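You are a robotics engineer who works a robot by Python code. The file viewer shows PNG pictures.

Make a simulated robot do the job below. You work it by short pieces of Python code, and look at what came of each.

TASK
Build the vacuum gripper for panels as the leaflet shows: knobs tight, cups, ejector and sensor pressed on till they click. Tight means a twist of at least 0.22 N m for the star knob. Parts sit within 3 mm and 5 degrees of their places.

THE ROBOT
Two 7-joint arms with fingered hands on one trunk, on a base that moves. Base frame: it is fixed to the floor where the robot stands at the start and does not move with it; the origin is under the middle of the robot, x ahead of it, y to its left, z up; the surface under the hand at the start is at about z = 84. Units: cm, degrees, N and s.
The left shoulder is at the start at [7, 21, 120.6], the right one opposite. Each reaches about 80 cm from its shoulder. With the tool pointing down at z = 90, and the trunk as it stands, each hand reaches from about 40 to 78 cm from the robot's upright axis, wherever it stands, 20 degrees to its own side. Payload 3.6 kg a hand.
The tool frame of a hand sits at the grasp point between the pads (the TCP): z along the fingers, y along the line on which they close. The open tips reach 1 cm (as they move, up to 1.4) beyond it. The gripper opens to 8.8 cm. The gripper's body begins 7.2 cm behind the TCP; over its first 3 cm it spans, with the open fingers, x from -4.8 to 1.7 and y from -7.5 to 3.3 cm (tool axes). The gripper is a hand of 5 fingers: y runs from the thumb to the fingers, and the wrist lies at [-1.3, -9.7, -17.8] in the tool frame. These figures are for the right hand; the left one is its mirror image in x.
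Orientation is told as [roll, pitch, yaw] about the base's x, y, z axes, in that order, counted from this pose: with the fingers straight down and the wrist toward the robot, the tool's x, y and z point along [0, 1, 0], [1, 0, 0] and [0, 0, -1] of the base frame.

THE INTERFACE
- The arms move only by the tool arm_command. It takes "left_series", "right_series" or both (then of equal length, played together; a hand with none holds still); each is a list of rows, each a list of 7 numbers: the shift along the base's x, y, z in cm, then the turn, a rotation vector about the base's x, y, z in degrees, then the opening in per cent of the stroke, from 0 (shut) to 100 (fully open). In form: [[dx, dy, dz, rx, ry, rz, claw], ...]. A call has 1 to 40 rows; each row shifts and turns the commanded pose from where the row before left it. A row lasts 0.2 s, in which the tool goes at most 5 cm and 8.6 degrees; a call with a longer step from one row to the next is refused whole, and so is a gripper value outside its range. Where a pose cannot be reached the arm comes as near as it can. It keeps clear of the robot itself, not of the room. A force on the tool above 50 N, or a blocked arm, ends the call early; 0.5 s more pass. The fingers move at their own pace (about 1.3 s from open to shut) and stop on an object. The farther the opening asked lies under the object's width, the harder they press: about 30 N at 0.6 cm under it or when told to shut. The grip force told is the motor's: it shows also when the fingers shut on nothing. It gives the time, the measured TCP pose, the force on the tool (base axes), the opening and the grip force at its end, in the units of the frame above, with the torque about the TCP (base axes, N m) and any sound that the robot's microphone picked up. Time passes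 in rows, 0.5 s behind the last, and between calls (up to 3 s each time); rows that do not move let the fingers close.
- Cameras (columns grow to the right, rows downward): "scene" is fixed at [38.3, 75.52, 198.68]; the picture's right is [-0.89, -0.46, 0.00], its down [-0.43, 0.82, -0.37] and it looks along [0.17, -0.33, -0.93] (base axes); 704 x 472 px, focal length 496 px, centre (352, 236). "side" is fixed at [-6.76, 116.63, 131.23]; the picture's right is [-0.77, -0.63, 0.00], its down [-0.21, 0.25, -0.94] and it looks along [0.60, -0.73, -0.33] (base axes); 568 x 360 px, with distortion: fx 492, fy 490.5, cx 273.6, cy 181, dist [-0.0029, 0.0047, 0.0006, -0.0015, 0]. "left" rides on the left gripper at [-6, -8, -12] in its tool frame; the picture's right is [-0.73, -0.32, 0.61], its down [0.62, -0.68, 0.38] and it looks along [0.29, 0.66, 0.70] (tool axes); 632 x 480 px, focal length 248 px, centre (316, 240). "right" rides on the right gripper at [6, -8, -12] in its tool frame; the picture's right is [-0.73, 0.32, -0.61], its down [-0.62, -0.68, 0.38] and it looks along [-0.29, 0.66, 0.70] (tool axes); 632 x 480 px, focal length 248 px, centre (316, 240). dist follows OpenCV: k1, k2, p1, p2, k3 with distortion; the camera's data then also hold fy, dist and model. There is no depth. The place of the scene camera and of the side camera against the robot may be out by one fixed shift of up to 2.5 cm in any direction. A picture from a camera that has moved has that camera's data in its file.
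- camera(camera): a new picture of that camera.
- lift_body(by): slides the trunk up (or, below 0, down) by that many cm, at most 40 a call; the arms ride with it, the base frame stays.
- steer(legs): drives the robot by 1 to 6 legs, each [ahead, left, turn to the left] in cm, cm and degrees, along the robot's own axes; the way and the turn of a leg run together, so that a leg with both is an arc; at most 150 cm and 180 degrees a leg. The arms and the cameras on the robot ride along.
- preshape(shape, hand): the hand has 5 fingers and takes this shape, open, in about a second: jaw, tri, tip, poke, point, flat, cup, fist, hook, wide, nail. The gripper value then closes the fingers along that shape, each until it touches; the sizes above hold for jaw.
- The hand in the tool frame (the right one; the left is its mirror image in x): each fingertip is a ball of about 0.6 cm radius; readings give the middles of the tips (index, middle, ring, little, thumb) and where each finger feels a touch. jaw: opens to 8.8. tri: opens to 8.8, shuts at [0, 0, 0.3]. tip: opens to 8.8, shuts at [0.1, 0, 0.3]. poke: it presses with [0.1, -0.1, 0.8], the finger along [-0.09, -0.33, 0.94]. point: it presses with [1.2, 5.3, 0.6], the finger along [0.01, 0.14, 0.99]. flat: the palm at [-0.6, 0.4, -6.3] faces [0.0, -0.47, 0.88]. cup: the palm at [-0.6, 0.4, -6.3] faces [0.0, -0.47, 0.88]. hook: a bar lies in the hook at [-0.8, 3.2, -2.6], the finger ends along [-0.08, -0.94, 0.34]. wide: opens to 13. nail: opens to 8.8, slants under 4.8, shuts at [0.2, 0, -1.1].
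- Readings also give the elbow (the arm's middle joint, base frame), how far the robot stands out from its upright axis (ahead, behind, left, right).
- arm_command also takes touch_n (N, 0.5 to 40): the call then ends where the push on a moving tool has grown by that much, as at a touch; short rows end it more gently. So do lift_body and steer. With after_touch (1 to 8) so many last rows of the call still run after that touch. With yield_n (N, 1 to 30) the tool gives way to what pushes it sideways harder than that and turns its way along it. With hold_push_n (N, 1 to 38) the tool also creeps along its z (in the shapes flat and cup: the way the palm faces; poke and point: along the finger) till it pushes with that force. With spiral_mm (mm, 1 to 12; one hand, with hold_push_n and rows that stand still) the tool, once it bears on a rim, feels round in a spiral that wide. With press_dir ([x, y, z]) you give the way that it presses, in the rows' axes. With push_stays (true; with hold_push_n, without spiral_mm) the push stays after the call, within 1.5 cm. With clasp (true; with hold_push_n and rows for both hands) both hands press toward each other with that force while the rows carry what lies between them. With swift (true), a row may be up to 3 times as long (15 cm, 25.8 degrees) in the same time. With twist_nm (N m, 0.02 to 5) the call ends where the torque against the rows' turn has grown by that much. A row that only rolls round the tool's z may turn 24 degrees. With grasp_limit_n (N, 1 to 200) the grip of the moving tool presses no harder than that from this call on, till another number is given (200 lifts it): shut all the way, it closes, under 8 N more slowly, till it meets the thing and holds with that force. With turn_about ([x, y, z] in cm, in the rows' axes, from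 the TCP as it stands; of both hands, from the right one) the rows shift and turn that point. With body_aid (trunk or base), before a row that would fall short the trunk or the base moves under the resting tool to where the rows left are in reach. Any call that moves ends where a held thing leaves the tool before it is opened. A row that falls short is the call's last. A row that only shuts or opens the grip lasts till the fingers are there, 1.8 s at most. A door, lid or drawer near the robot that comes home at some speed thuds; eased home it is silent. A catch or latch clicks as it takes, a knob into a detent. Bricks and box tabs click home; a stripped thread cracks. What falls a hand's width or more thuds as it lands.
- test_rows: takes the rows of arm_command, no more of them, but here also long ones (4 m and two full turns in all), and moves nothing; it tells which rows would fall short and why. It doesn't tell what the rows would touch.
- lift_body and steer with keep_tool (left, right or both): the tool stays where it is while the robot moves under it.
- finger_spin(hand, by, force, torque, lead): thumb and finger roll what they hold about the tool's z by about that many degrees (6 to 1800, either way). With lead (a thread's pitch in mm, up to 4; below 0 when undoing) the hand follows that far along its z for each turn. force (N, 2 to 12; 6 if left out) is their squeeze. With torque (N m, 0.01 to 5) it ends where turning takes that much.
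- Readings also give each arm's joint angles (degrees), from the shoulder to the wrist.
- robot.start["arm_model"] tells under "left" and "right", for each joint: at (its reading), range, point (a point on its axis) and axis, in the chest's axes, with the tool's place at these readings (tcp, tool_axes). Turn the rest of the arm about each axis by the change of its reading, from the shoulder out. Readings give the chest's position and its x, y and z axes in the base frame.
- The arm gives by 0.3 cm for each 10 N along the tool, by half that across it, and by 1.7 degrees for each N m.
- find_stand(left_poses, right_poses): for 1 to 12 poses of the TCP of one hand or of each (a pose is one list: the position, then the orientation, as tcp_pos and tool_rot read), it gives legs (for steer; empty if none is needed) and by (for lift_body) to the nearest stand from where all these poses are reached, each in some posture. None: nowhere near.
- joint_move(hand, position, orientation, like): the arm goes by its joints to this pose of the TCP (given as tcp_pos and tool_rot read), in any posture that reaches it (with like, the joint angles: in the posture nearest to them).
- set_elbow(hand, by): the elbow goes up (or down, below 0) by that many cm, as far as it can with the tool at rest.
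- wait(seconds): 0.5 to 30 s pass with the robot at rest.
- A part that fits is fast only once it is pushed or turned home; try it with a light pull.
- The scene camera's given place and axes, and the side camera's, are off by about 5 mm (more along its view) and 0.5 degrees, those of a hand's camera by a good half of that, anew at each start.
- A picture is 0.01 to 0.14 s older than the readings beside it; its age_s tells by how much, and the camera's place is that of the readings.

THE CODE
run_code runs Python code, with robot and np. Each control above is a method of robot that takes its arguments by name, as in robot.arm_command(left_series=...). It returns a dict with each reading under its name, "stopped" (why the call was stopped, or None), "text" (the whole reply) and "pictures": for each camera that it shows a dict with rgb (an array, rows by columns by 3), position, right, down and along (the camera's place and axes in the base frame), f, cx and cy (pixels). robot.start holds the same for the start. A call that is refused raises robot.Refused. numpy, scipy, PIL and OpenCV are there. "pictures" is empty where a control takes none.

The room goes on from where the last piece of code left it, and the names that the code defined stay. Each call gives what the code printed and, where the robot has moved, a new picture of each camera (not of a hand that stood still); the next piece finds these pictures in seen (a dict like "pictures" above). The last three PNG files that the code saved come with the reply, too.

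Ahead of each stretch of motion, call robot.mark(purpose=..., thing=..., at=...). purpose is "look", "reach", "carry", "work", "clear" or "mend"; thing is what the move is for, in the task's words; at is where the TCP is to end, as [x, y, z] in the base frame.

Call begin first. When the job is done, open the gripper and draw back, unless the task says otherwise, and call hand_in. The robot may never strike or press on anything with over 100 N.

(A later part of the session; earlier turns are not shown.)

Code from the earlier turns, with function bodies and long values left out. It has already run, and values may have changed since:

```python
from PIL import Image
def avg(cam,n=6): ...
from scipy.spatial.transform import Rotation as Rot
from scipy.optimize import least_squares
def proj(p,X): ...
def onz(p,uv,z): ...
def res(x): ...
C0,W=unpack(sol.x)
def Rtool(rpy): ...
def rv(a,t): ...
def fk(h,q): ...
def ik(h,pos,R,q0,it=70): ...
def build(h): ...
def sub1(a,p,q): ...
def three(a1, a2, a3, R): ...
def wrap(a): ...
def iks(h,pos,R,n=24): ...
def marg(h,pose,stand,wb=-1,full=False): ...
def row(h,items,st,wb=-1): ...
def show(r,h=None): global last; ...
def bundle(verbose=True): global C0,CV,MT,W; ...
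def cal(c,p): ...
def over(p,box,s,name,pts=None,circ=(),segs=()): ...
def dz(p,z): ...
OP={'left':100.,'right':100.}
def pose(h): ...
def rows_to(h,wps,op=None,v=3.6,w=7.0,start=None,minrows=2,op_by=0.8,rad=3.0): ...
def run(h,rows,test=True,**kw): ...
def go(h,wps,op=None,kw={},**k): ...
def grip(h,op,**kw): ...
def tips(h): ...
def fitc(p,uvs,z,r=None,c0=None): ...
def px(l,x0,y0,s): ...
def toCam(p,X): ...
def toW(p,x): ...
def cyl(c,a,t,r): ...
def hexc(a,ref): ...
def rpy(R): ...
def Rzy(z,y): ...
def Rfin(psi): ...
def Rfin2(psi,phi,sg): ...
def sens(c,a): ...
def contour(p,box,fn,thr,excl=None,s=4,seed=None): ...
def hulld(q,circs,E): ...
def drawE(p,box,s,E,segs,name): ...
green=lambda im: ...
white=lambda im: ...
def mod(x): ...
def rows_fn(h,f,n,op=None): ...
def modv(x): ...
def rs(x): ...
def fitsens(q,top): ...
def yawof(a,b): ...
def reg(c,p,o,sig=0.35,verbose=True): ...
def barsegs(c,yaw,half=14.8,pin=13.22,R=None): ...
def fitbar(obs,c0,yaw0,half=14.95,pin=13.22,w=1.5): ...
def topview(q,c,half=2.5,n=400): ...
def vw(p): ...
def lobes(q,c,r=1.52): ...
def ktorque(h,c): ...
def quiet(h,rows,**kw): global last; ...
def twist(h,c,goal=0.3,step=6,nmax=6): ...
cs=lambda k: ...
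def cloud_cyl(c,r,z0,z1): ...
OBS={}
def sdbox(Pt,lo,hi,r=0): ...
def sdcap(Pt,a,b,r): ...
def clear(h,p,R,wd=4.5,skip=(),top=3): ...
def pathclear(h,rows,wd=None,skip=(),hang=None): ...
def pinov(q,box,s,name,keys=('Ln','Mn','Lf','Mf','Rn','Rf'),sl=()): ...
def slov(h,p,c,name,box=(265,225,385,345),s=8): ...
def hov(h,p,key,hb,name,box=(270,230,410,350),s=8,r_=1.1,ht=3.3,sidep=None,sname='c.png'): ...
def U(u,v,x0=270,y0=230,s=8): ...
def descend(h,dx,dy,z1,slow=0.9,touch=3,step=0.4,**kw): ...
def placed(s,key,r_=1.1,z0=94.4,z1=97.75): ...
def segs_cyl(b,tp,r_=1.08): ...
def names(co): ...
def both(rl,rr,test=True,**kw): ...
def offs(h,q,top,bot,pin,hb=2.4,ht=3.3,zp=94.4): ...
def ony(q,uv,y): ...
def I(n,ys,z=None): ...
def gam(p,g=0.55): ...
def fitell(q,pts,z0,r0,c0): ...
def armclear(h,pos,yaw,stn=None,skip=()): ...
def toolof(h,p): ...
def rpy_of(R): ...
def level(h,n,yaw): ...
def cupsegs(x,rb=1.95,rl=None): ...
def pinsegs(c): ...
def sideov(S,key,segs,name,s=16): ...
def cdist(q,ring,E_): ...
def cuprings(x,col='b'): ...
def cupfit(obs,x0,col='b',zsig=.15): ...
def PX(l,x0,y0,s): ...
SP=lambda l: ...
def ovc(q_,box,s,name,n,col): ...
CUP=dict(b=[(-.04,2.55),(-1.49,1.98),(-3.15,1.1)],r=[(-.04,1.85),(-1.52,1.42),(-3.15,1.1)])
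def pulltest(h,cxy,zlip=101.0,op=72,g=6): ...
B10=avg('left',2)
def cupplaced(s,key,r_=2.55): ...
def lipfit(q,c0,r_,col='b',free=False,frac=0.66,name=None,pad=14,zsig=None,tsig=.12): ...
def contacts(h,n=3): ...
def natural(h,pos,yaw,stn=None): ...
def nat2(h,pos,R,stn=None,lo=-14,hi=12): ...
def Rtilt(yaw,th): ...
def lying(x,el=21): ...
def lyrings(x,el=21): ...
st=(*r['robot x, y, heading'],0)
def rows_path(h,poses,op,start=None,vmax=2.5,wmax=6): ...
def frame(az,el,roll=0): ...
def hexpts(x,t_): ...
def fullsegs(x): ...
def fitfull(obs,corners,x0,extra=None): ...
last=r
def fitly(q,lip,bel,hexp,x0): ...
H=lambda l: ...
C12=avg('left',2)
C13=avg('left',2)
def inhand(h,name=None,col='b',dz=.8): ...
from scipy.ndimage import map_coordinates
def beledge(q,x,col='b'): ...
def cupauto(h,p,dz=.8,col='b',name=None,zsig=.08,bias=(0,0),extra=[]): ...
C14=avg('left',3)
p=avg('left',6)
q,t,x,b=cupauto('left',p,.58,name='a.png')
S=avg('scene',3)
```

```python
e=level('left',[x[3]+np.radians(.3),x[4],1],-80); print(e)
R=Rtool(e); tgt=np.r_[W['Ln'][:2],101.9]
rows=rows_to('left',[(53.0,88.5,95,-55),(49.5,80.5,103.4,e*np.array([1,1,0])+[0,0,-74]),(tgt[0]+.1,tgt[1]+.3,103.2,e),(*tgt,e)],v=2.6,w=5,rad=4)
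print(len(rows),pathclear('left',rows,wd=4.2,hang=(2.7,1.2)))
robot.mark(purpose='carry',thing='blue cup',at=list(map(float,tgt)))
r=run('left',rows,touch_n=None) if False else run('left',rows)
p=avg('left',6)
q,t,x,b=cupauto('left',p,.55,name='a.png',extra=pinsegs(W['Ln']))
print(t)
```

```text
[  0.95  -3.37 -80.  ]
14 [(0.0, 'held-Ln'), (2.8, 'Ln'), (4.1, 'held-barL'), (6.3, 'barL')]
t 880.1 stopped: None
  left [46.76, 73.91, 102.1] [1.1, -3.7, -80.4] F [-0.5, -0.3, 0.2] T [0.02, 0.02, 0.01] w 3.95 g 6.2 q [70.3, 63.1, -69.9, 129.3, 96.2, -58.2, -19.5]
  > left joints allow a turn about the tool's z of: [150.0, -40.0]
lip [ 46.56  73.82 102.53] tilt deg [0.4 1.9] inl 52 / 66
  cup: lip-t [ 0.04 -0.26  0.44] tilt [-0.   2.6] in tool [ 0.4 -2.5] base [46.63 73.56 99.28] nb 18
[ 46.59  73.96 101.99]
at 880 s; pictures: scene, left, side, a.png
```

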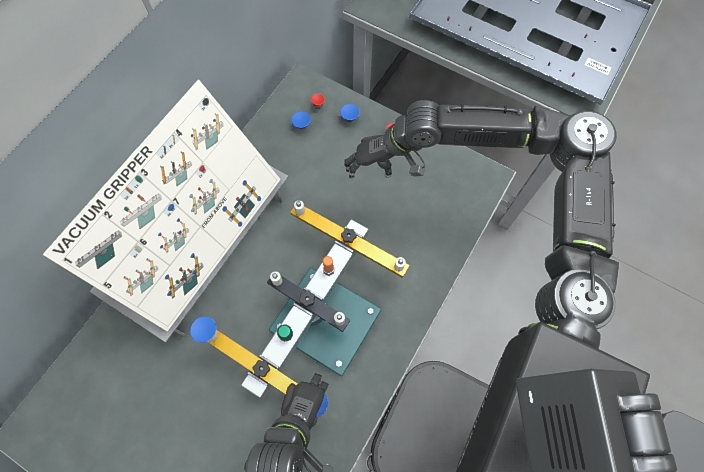

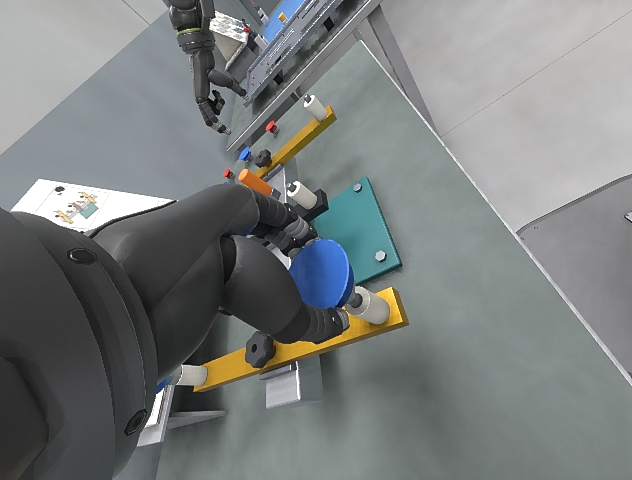

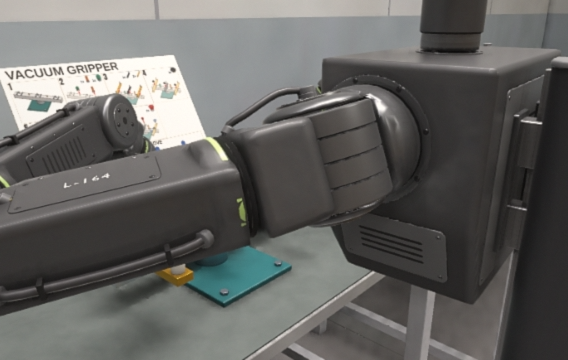

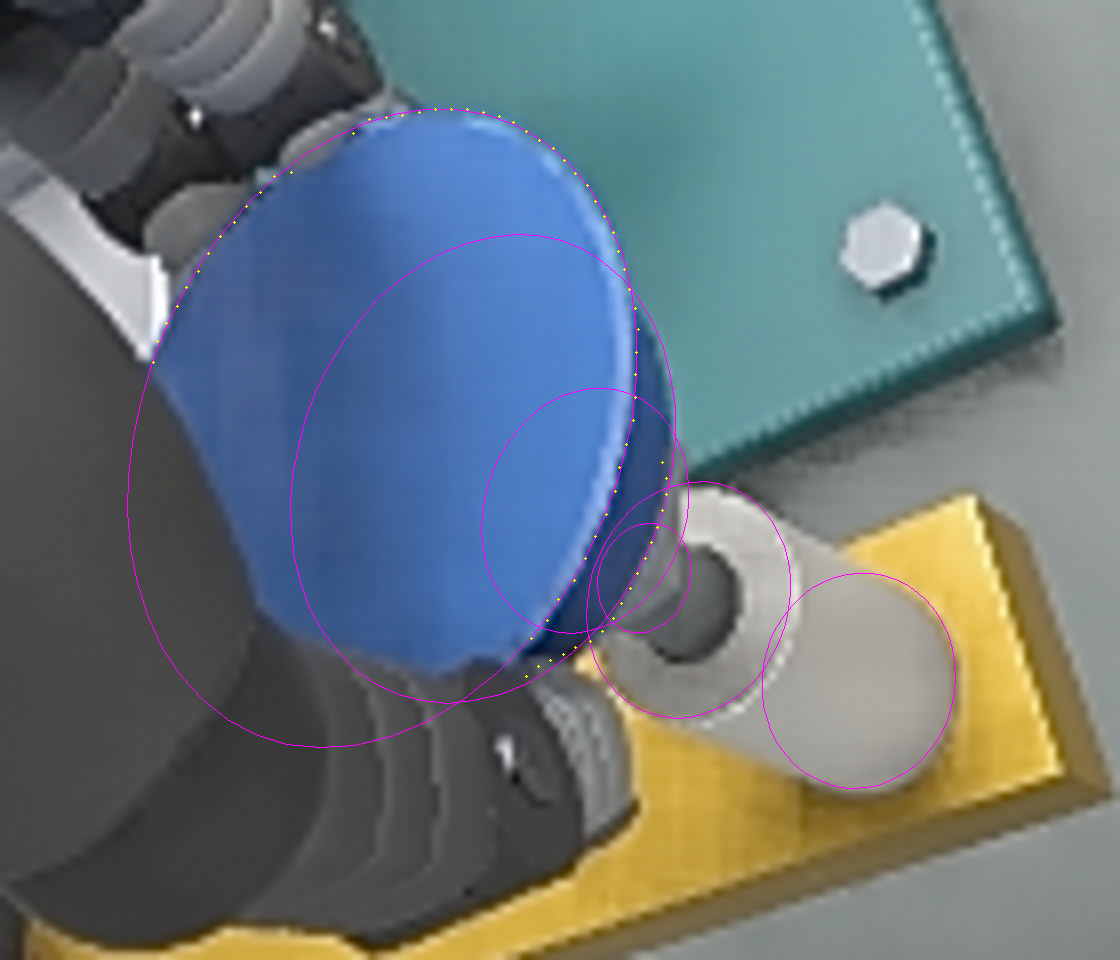

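```python
print(last['text'][-900:])
tips('left')
p=avg('left',10); q=cal('left',p); t,R=toolof('left',p)
over(gam(q,.6),(270,225,410,345),8,'a.png')
print(onz(q,U(697,606),97.7), onz(q,U(863,686),94.4))
q,t,x,b=cupauto('left',p,.55,name='b.png',extra=pinsegs(onz(q,U(697,606),97.7)))
```

```text
.57, -0.65], [0.57, 2.19, 0.12], -, -, [0.1, -2.26, -0.37]]
left_joint angles: [70.3, 63.1, -69.9, 129.3, 96.2, -58.2, -19.5]
left_elbow: [30.53, 109.25, 115.79]
right_tcp_pos: [59.73, 25.4, 100.94]
right_tool_rot: [0.3, -0.1, 25.5]
right_wrist_force: [-1.2, 0.1, -0.4]
right_ft_torque: [-0.03, 0.01, 0.03]
right_width: 6.96
right_grip_force: 0.0
right_shape: tri
right_fingertips: [[0.61, 3.89, 0.45], [-0.68, 3.92, 0.47], [-2.09, -0.62, -4.71], [-3.07, -0.66, -5.25], [-0.03, -4.03, 0.39]]
right_joint angles: [93.9, 80.0, -97.3, 102.3, 92.6, -49.4, -3.9]
right_elbow: [23.48, 11.57, 120.59]
left joints allow a turn about the tool's z of: [150.0, -40.0]
trunk travel left (down, up): [-74.1, 19.9]
robot x, y, heading: [7.76, 62.33, 0.3]
stands out: [57.8, 26.7, 53.9, 57.0]
chest position: [8.12, 62.06, 120.45]
chest axes: [[1.0, 0.0064, -0.0023], [-0.0064, 1.0, 0.0005], [0.0023, -0.0005, 1.0]]
  tips [[-0.8, 2.57, 0.28], [0.73, 2.43, 0.3], [2.12, -0.42, -5.48], [3.09, -0.48, -5.87], [0.03, -2.69, 0.19]] [('left_touch', [[-0.73, 2.57, -0.65], [0.57, 2.19, 0.12], None, None, [0.1, -2.26, -0.37]])]
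[46.7  74.46 97.7 ] [46.77 74.46 94.4 ]
lip [ 46.56  73.82 102.53] tilt deg [0.4 1.9] inl 52 / 66
  cup: lip-t [ 0.04 -0.26  0.44] tilt [-0.   2.6] in tool [ 0.4 -2.5] base [46.63 73.56 99.28] nb 18
at 880 s; pictures: a.png, b.png
```

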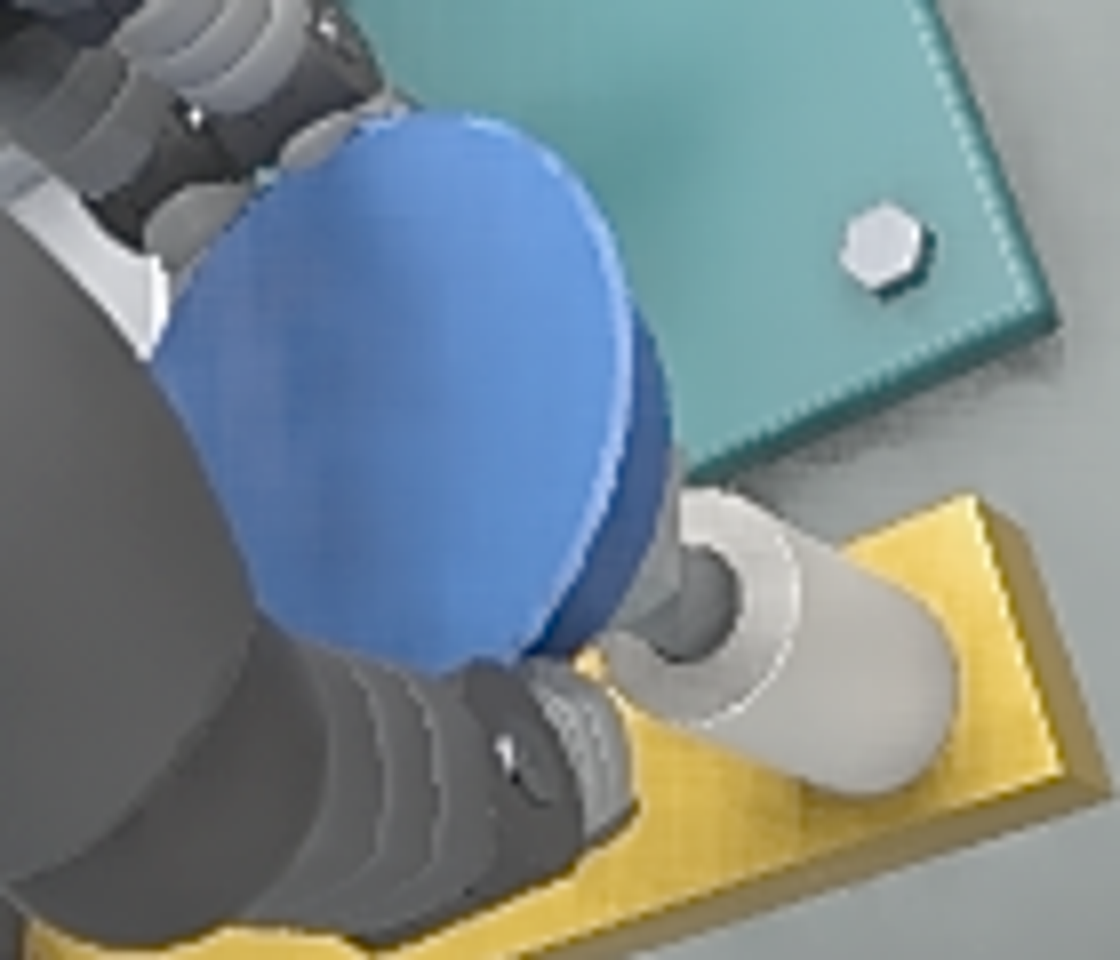

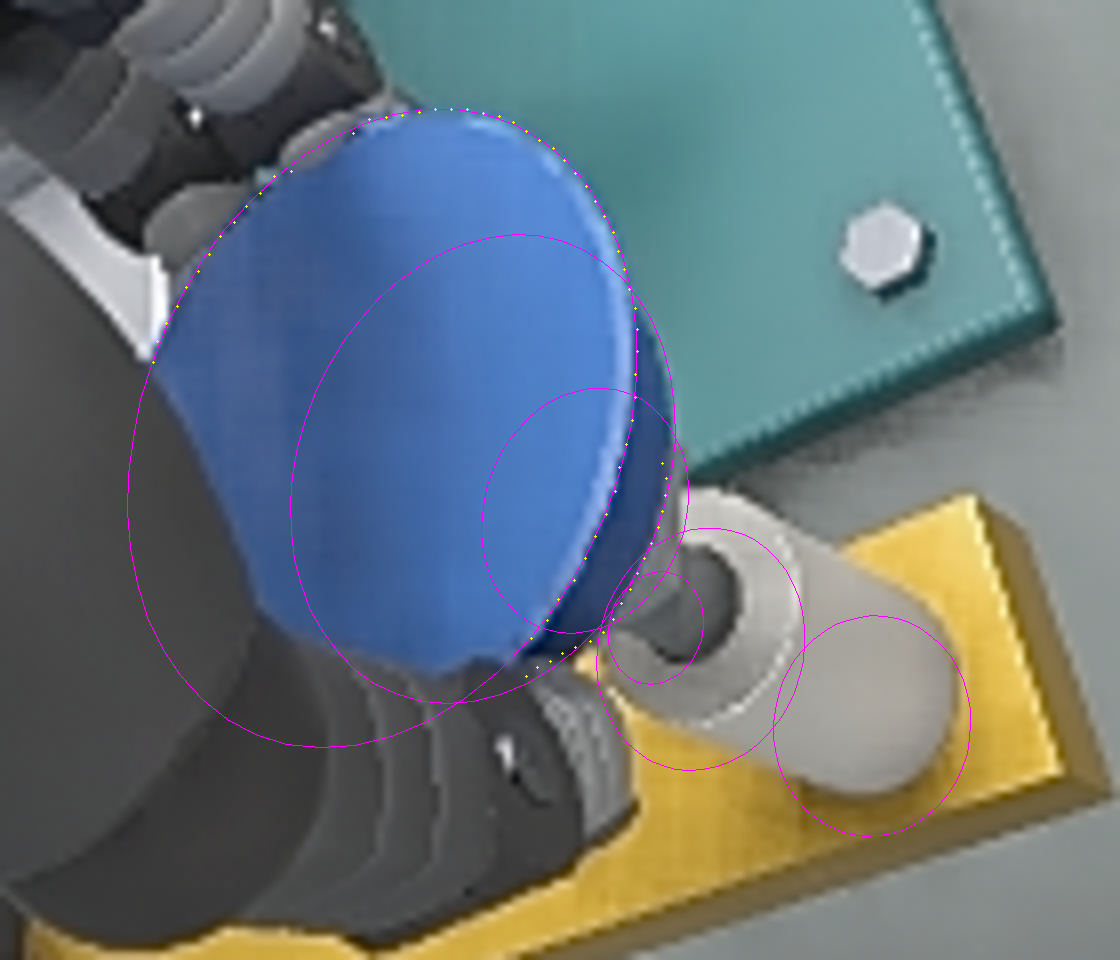

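```python
def nobg(p,col='b'):
    p=dict(p); im=p['rgb'].astype(float).copy()
    if col=='b': # make B-R respond to blue only
        d=np.clip((im[...,2]-im[...,1])*1.7,0,255); im[...,0]=np.clip(im[...,2]-d,0,255)
    p['rgb']=im.round().astype(np.uint8); return p
pin=onz(q,U(697,606,270,225),97.7); print(pin,onz(q,U(863,686,270,225),94.4))
q2,t,x,b=cupauto('left',nobg(p),.55,name='b.png',extra=pinsegs(pin))
over(gam(q,.6),(335,275,385,320),20,'a.png',segs=cuprings(x)+pinsegs(pin))
over(gam(q,.8),(335,275,385,320),20,'c.png')
```

```text
[46.59 74.11 97.7 ] [46.63 74.08 94.4 ]
lip [ 46.59  73.85 102.52] tilt deg [0.2 2.2] inl 50 / 66
  cup: lip-t [ 0.09 -0.25  0.42] tilt [-0.4  2.9] in tool [ 0.1 -2.9] base [46.7  73.55 99.26] nb 26
at 880 s; pictures: b.png, a.png, c.png
```

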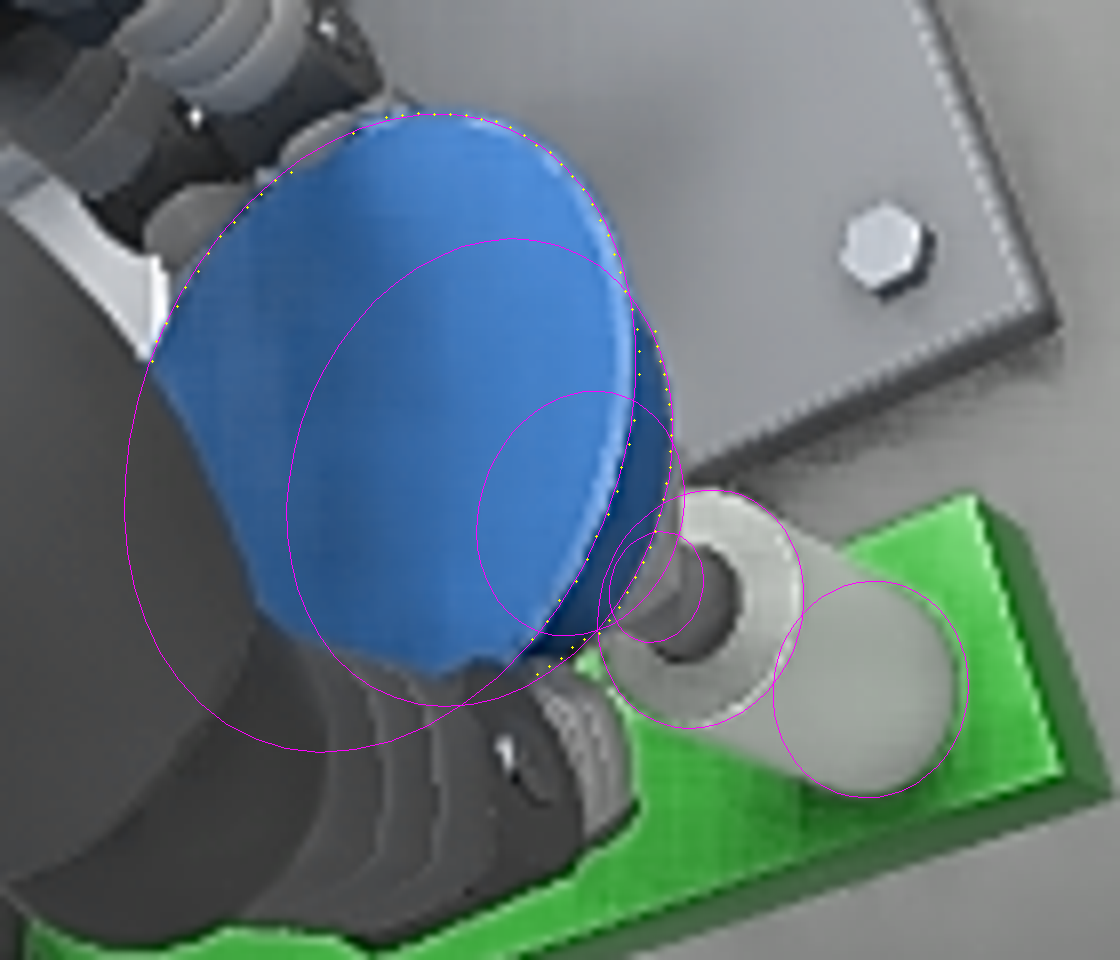

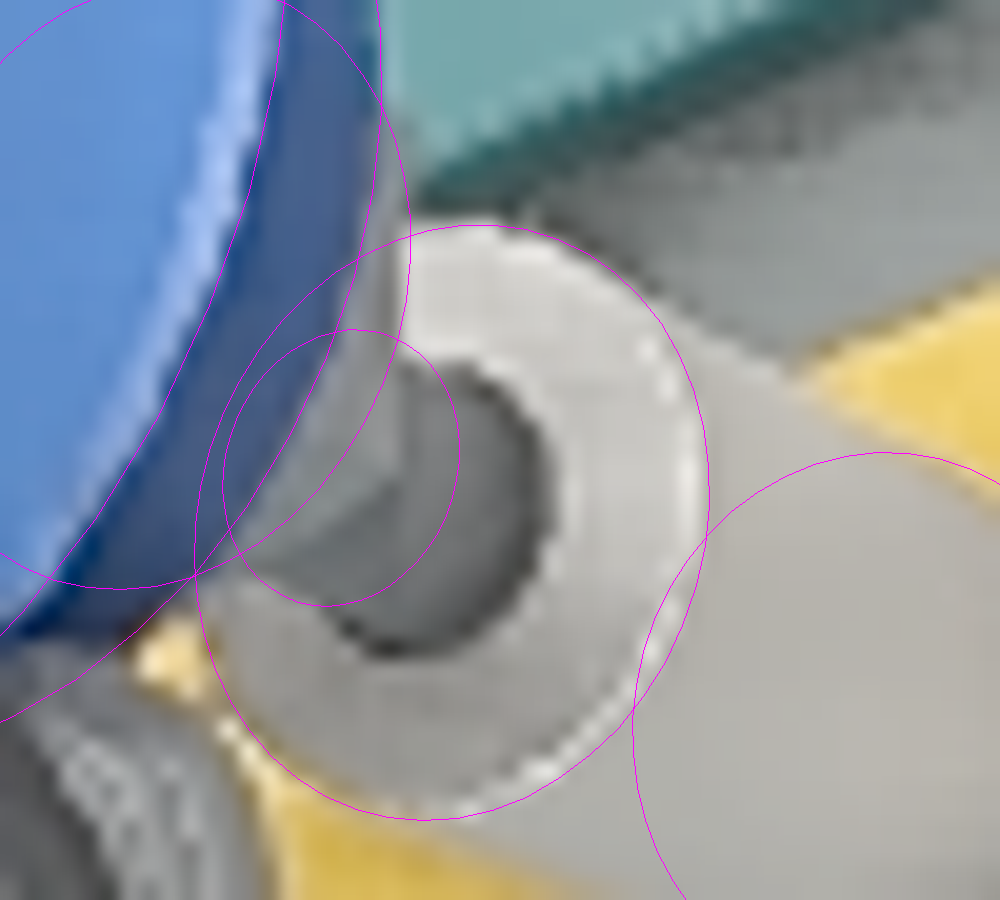

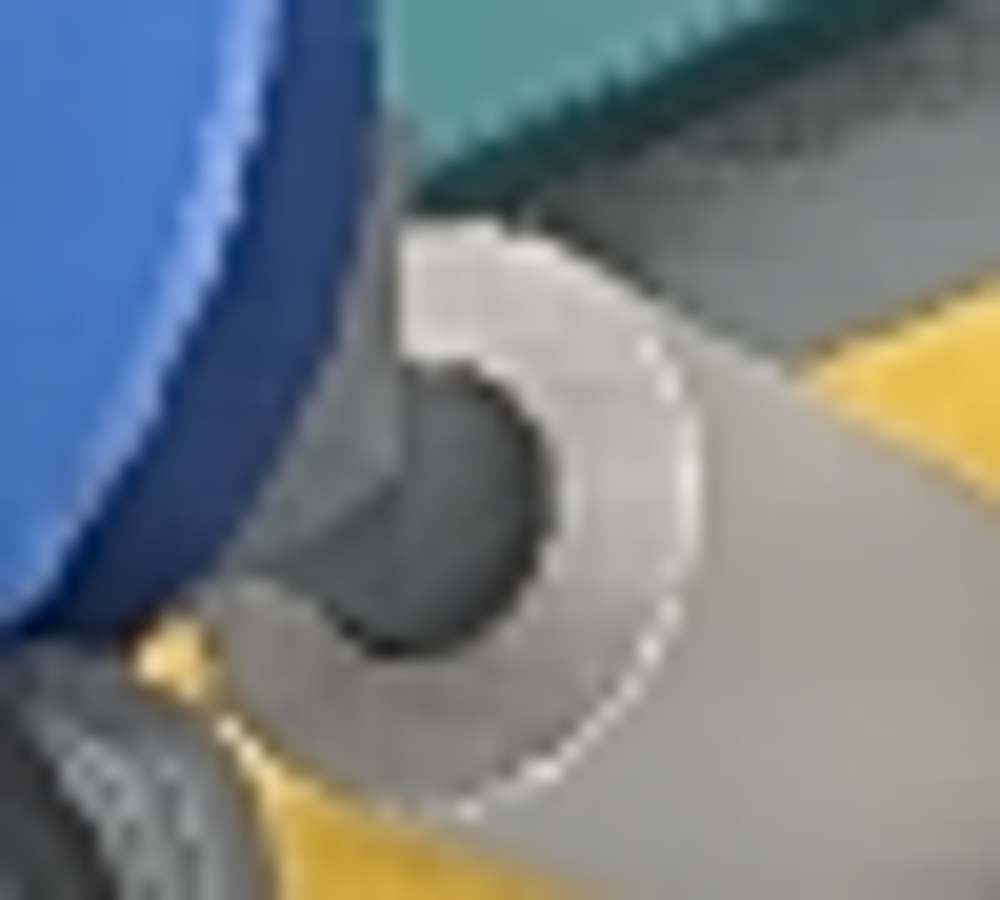

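```python
def align(h,t,x,b,tgt,tilt=None,yaw=None,n=3):
    """rows that bring the held cup's foot b to tgt and level it (relative to the picture's tool pose)"""
    tl=np.array(x[3:5] if tilt is None else np.radians(tilt)); nn=np.r_[tl,1.]; nn/=np.linalg.norm(nn); w=np.cross(nn,[0,0,1])
    dR=Rot.from_rotvec(w).as_matrix(); d=np.array(tgt)-(t+dR@(np.array(b)-t))
    fr={3:[.35,.4,.25],2:[.55,.45],4:[.2,.3,.3,.2]}[n]
    print('  shift',d.round(2),'turn',np.degrees(w).round(1))
    return [[*map(float,d*f),*map(float,np.degrees(w)*f),OP[h]] for f in fr]
pin=np.array([46.61,74.09]); 
robot.mark(purpose='carry',thing='blue cup',at=[46.6,74.2,100.7])
rows=align('left',t,x,b+[-.02,.06,0],np.r_[pin,98.9],tilt=(-0.1,2.2))
r=run('left',rows,touch_n=3)
p=avg('left',10)
q,t,x,b=cupauto('left',nobg(p),.45,name='b.png',extra=pinsegs(pin)); q=cal('left',p)
over(gam(q,.6),(335,275,385,320),20,'a.png',segs=cuprings(x)+pinsegs(pin)); tips('left')
```

```text
shift [-0.06  0.37 -0.35] turn [ 2.2  0.1 -0. ]
t 881.1 stopped: None
  left [46.66, 74.17, 101.77] [1.1, -1.4, -80.5] F [0.0, 0.3, -0.6] T [-0.03, -0.03, -0.03] w 3.95 g 6.0 q [70.9, 62.5, -70.5, 129.3, 94.9, -60.2, -18.4]
  > left joints allow a turn about the tool's z of: [150.0, -40.0]
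lip [ 46.71  74.15 102.2 ] tilt deg [0.1 0.4] inl 51 / 66
  cup: lip-t [ 0.1  -0.28  0.37] tilt [-0.1  1. ] in tool [ 0.1 -1. ] base [46.76 74.02 98.99] nb 27
  tips [[-0.8, 2.57, 0.28], [0.73, 2.43, 0.3], [2.12, -0.42, -5.48], [3.09, -0.48, -5.87], [0.03, -2.69, 0.19]] [('left_touch', [[-0.74, 2.63, -0.7], [0.64, 2.2, 0.08], None, None, [-0.05, -2.24, -0.37]])]
at 881 s; pictures: scene, left, side, b.png, a.png
```

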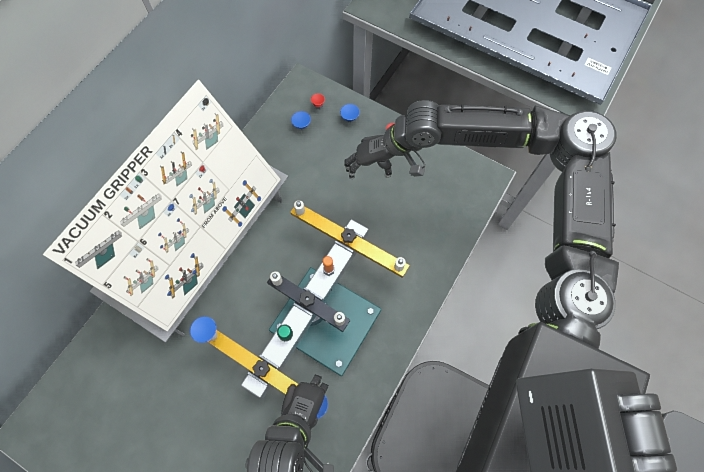

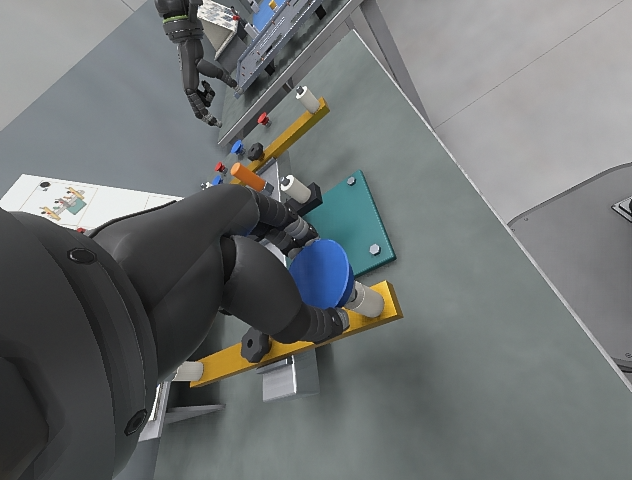

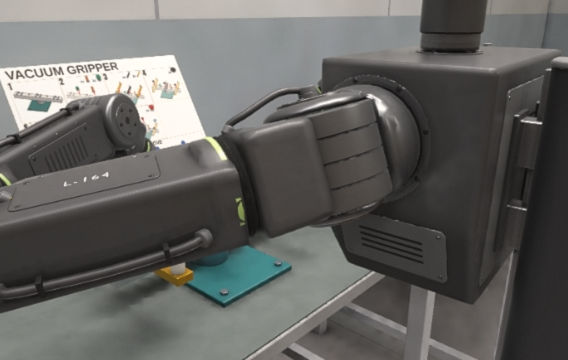

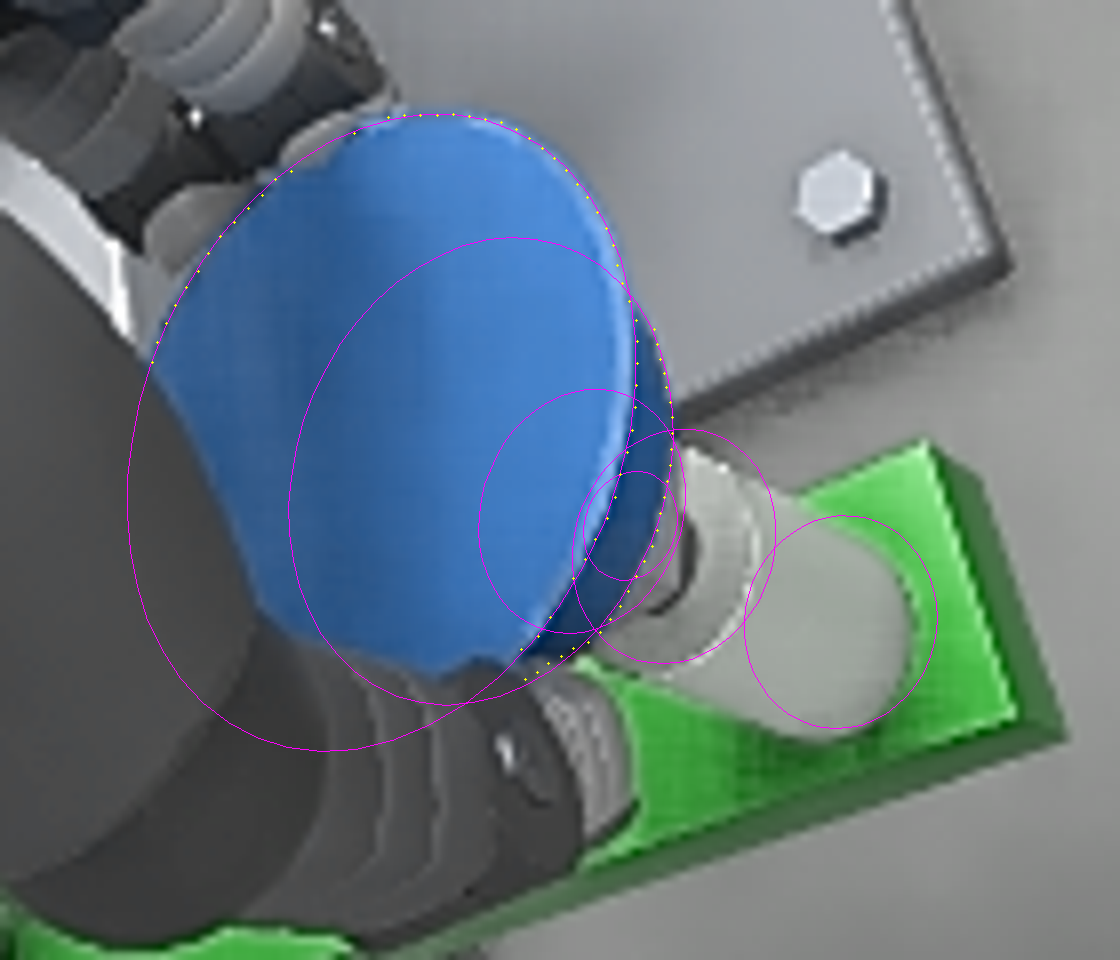

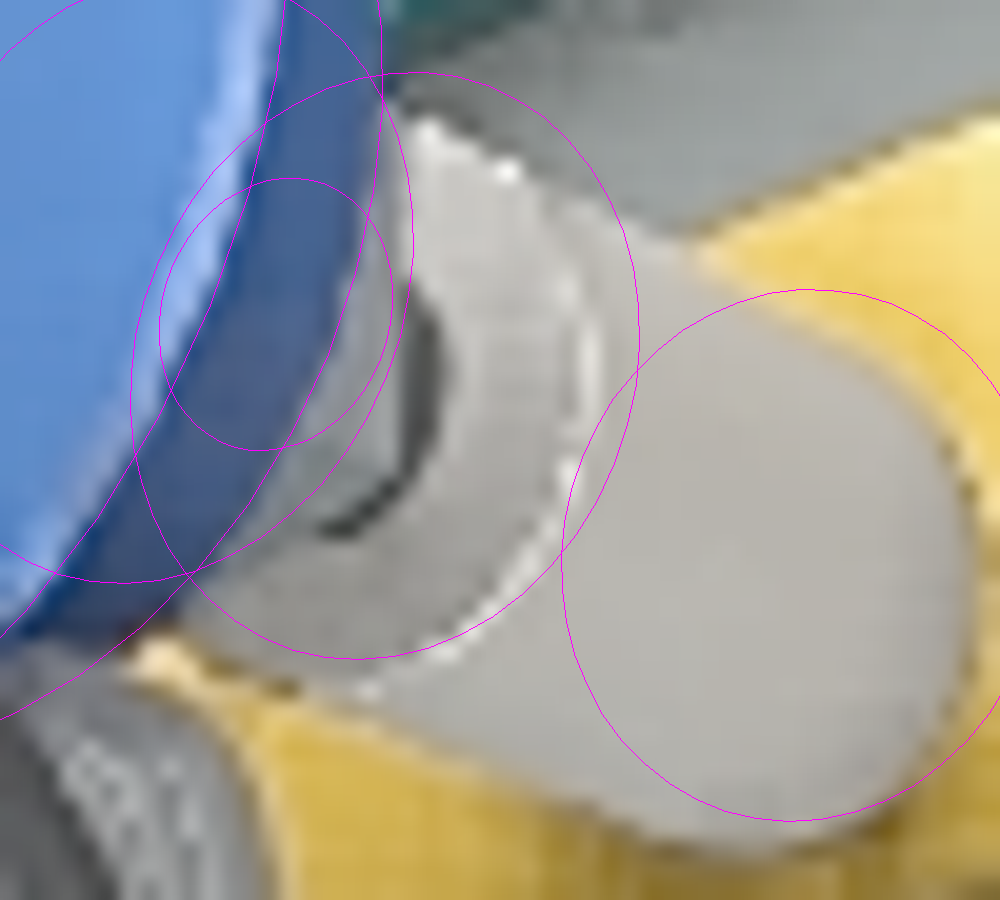

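```python
u0=np.ravel(proj(q,np.r_[pin,97.7])); pin2=onz(q,u0+np.array([-41,37])/20,97.7); print(pin2, b, t)
bb=b+[-.02,.06,0]
over(gam(q,.6),(335,275,385,320),20,'a.png',segs=[cyl(bb,[0,0,1],0,1.1)]+pinsegs(pin2))
print(pin2[:2]-bb[:2])
```

```text
[46.82 74.15 97.7 ] [46.76 74.02 98.99] [ 46.65  74.35 101.76]
[0.08 0.07]
at 881 s; pictures: a.png
```

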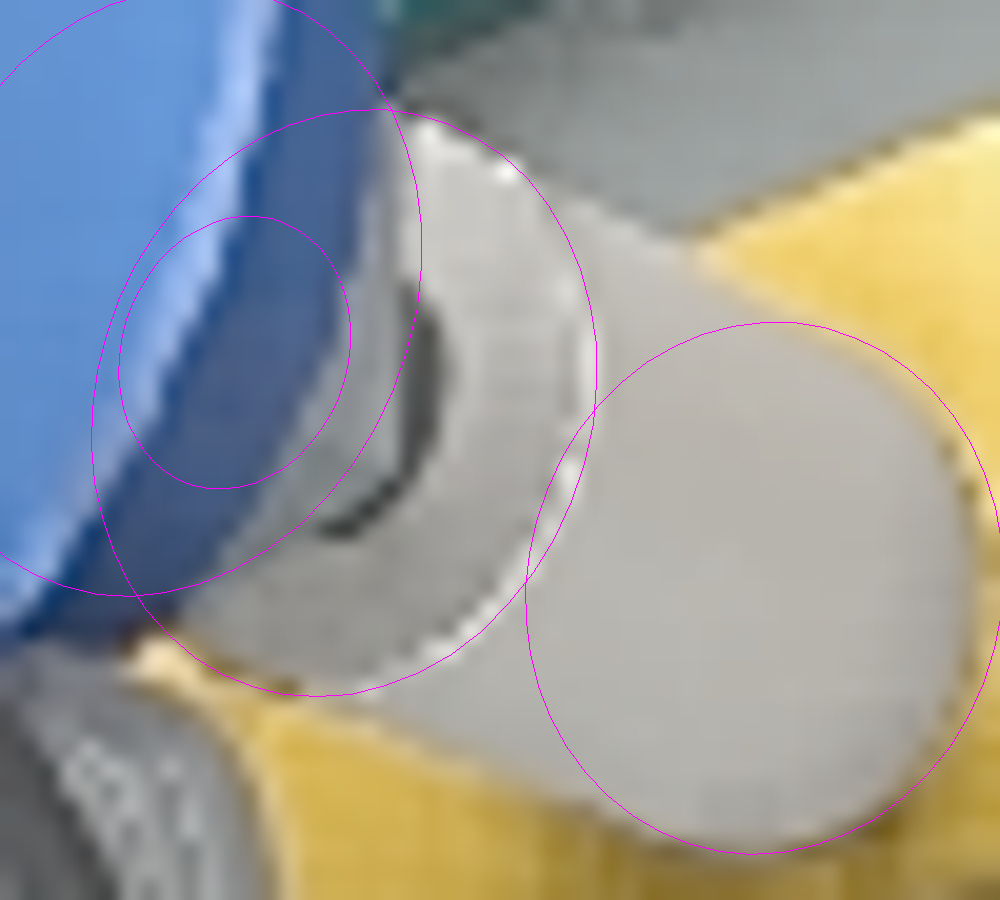

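```python
rows=[[.05,.06,-.1,0,0,0,0]]+[[0,0,-.15,0,0,0,0]]*5+[[0,0,-.08,0,0,0,0]]
r=run('left',rows,touch_n=3); tips('left')
p=avg('left',10)
q,t,x,b=cupauto('left',nobg(p),.42,name='b.png',extra=pinsegs(pin2)); q=cal('left',p); print(t)
over(gam(q,.6),(335,275,385,320),20,'a.png',segs=cuprings(x)+pinsegs(pin2))
```

```text
t 883.1 stopped: None
  left [46.57, 74.47, 100.77] [1.1, -1.3, -80.5] F [-0.6, -0.7, -0.4] T [-0.03, -0.02, 0.01] w 3.14 g 5.7 q [72.1, 63.1, -73.7, 129.2, 94.5, -58.2, -19.2]
  > left joints allow a turn about the tool's z of: [160.0, -40.0]
  tips [[-0.65, 2.13, 0.33], [0.72, 1.86, 0.17], [2.12, -0.42, -5.48], [3.09, -0.48, -5.87], [0.02, -1.87, 0.2]] [('left_touch', [[-0.82, 2.61, -2.13], [0.61, 1.75, -0.22], None, None, [-0.09, -2.32, -1.36]])]
lip [ 46.53  73.78 101.23] tilt deg [17.8 12.8] inl 20 / 33
  cup: lip-t [-0.01 -0.72  0.42] tilt [16.7 12. ] in tool [18.4 -9.1] base [45.73 73.15 98.26] nb 2
[ 46.61  74.5  100.8 ]
at 883 s; pictures: scene, left, side, b.png, a.png
```

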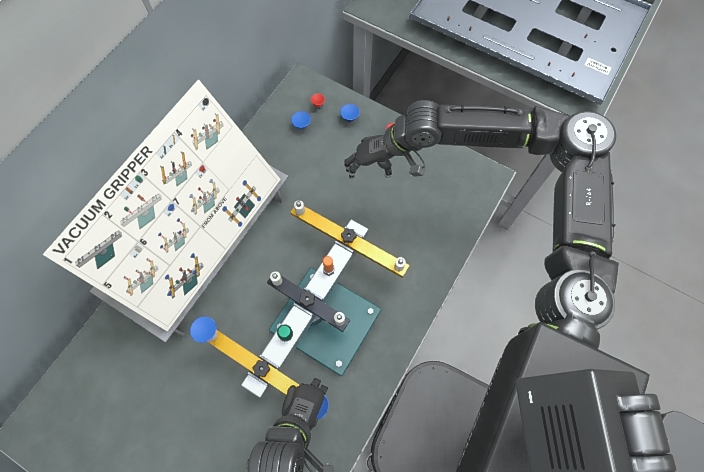

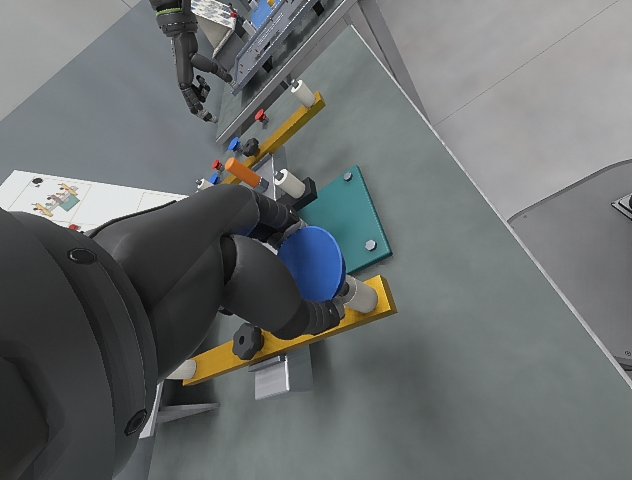

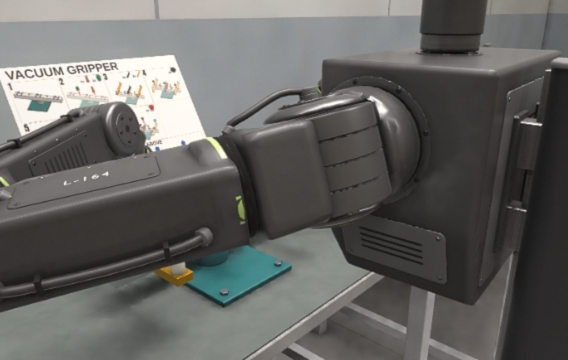

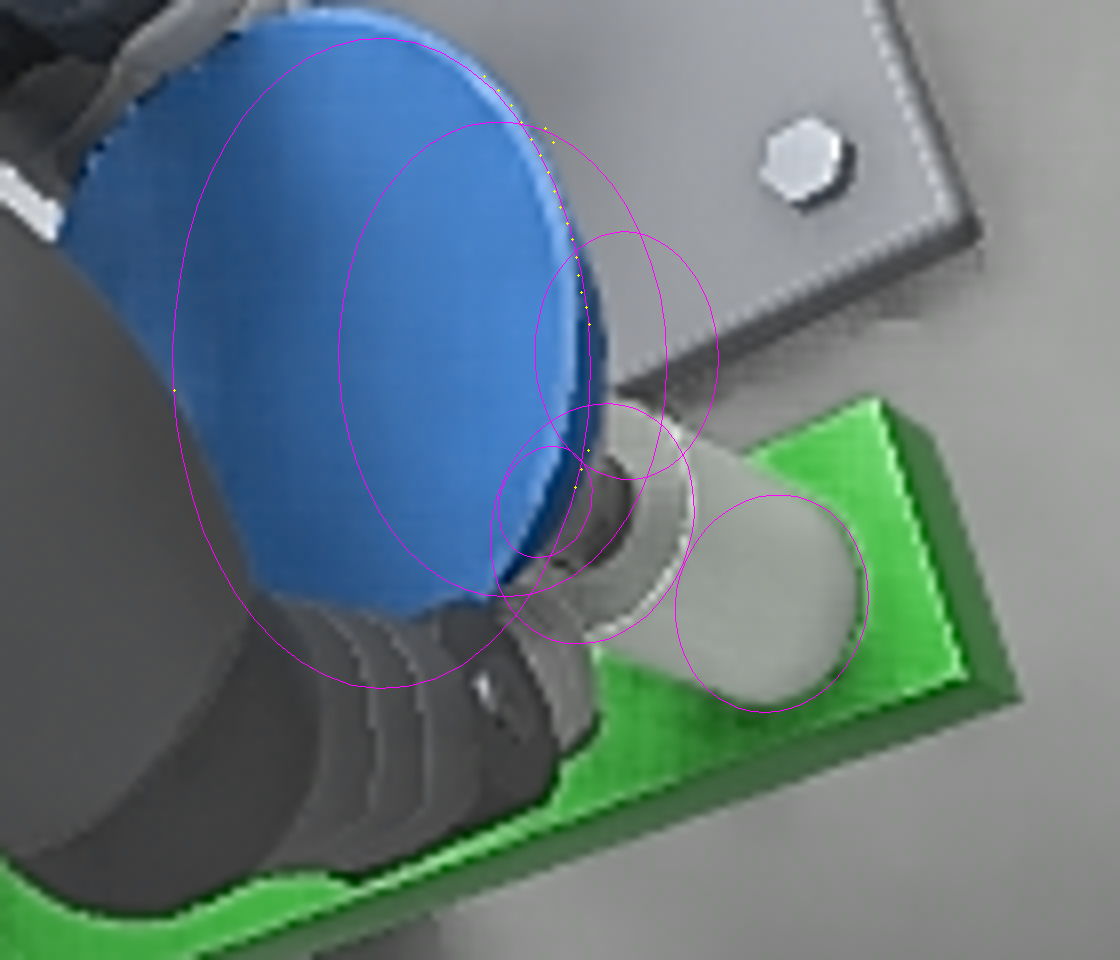

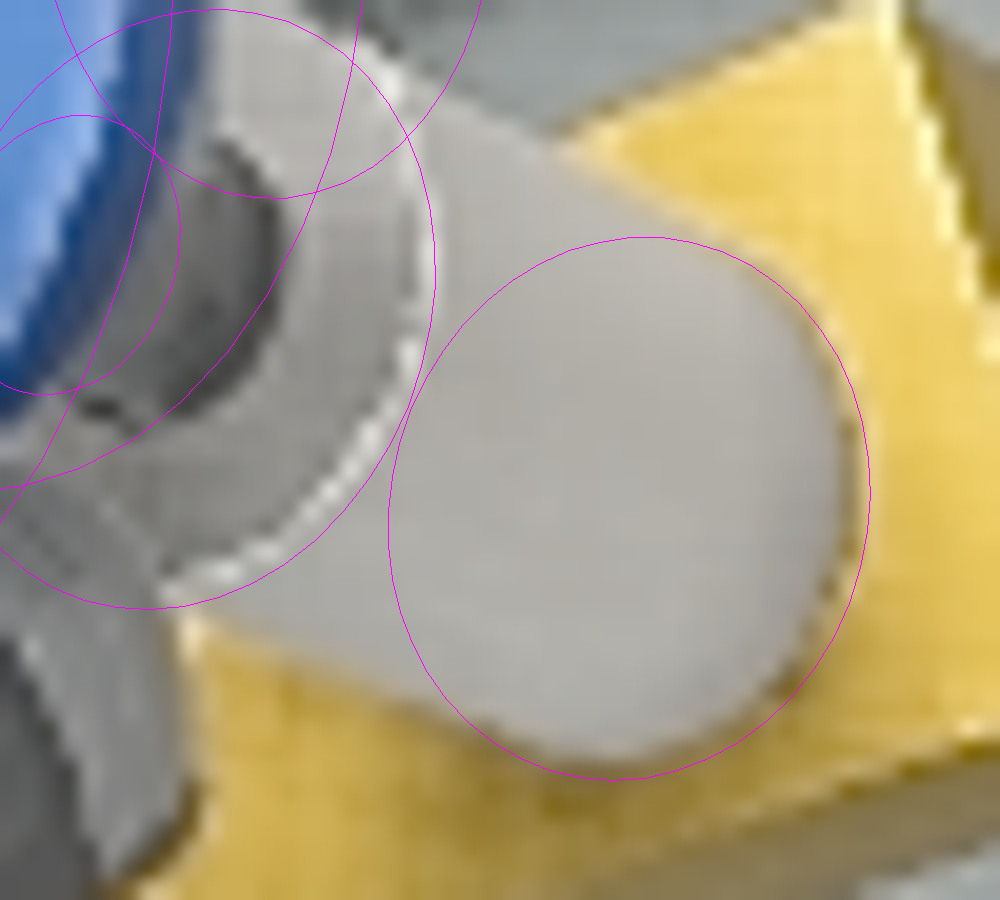

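```python
pn=nobg(p)
for dz in (1.3,1.6,1.9):
    q2,t,x,b=cupauto('left',pn,dz,zsig=.3,name=None)
q2,t,x,b=cupauto('left',pn,1.7,zsig=.3,name=None)
over(gam(q,.6),(260,215,380,325),9,'a.png',segs=cuprings(x)+pinsegs(pin2))
over(gam(q,.55),(320,265,365,315),20,'b.png')
print(last['text'][:600])
```

```text
lip [ 46.57  73.87 101.72] tilt deg [8.1 9.8] inl 31 / 36
  cup: lip-t [-0.06 -0.49  1.3 ] tilt [ 2.2 11.6] in tool [  4.  -11.1] base [46.44 73.39 99.01] nb 23
lip [ 46.67  73.59 101.78] tilt deg [ 4.6 21.7] inl 31 / 41
  cup: lip-t [-0.07 -0.53  1.38] tilt [ 1.5 16.1] in tool [  4.1 -15.6] base [46.46 73.11 99.15] nb 14
lip [ 46.45  74.13 102.43] tilt deg [-0.6 10.2] inl 29 / 53
  cup: lip-t [-0.22 -0.26  1.82] tilt [-0.2  8.8] in tool [ 1.2 -8.7] base [46.4  73.76 99.5 ] nb 21
lip [ 46.38  74.25 102.46] tilt deg [ 1.1 12.8] inl 34 / 47
  cup: lip-t [-0.21 -0.23  1.73] tilt [-0.4 12.3] in tool [  1.6 -12.2] base [46.42 73.61 99.45] nb 20
time_s: 883.1
left_tcp_pos: [46.57, 74.47, 100.77]
left_tool_rot: [1.1, -1.3, -80.5]
left_wrist_force: [-0.6, -0.7, -0.4]
left_ft_torque: [-0.03, -0.02, 0.01]
left_width: 3.14
left_grip_force: 5.7
left_shape: tri
left_fingertips: [[-0.65, 2.13, 0.33], [0.72, 1.86, 0.17], [2.12, -0.42, -5.48], [3.09, -0.48, -5.87], [0.02, -1.87, 0.2]]
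left_touch: [[-0.82, 2.61, -2.13], [0.61, 1.75, -0.22], -, -, [-0.09, -2.32, -1.36]]
left_joint angles: [72.1, 63.1, -73.7, 129.2, 94.5, -58.2, -19.2]
left_elbow: [30.53, 109.44, 116.3]
right_tcp_pos: [59.73, 25.41, 100.95]
right_tool_rot: [0.3, -0.1, 25.5]
right_
at 883 s; pictures: a.png, b.png
```

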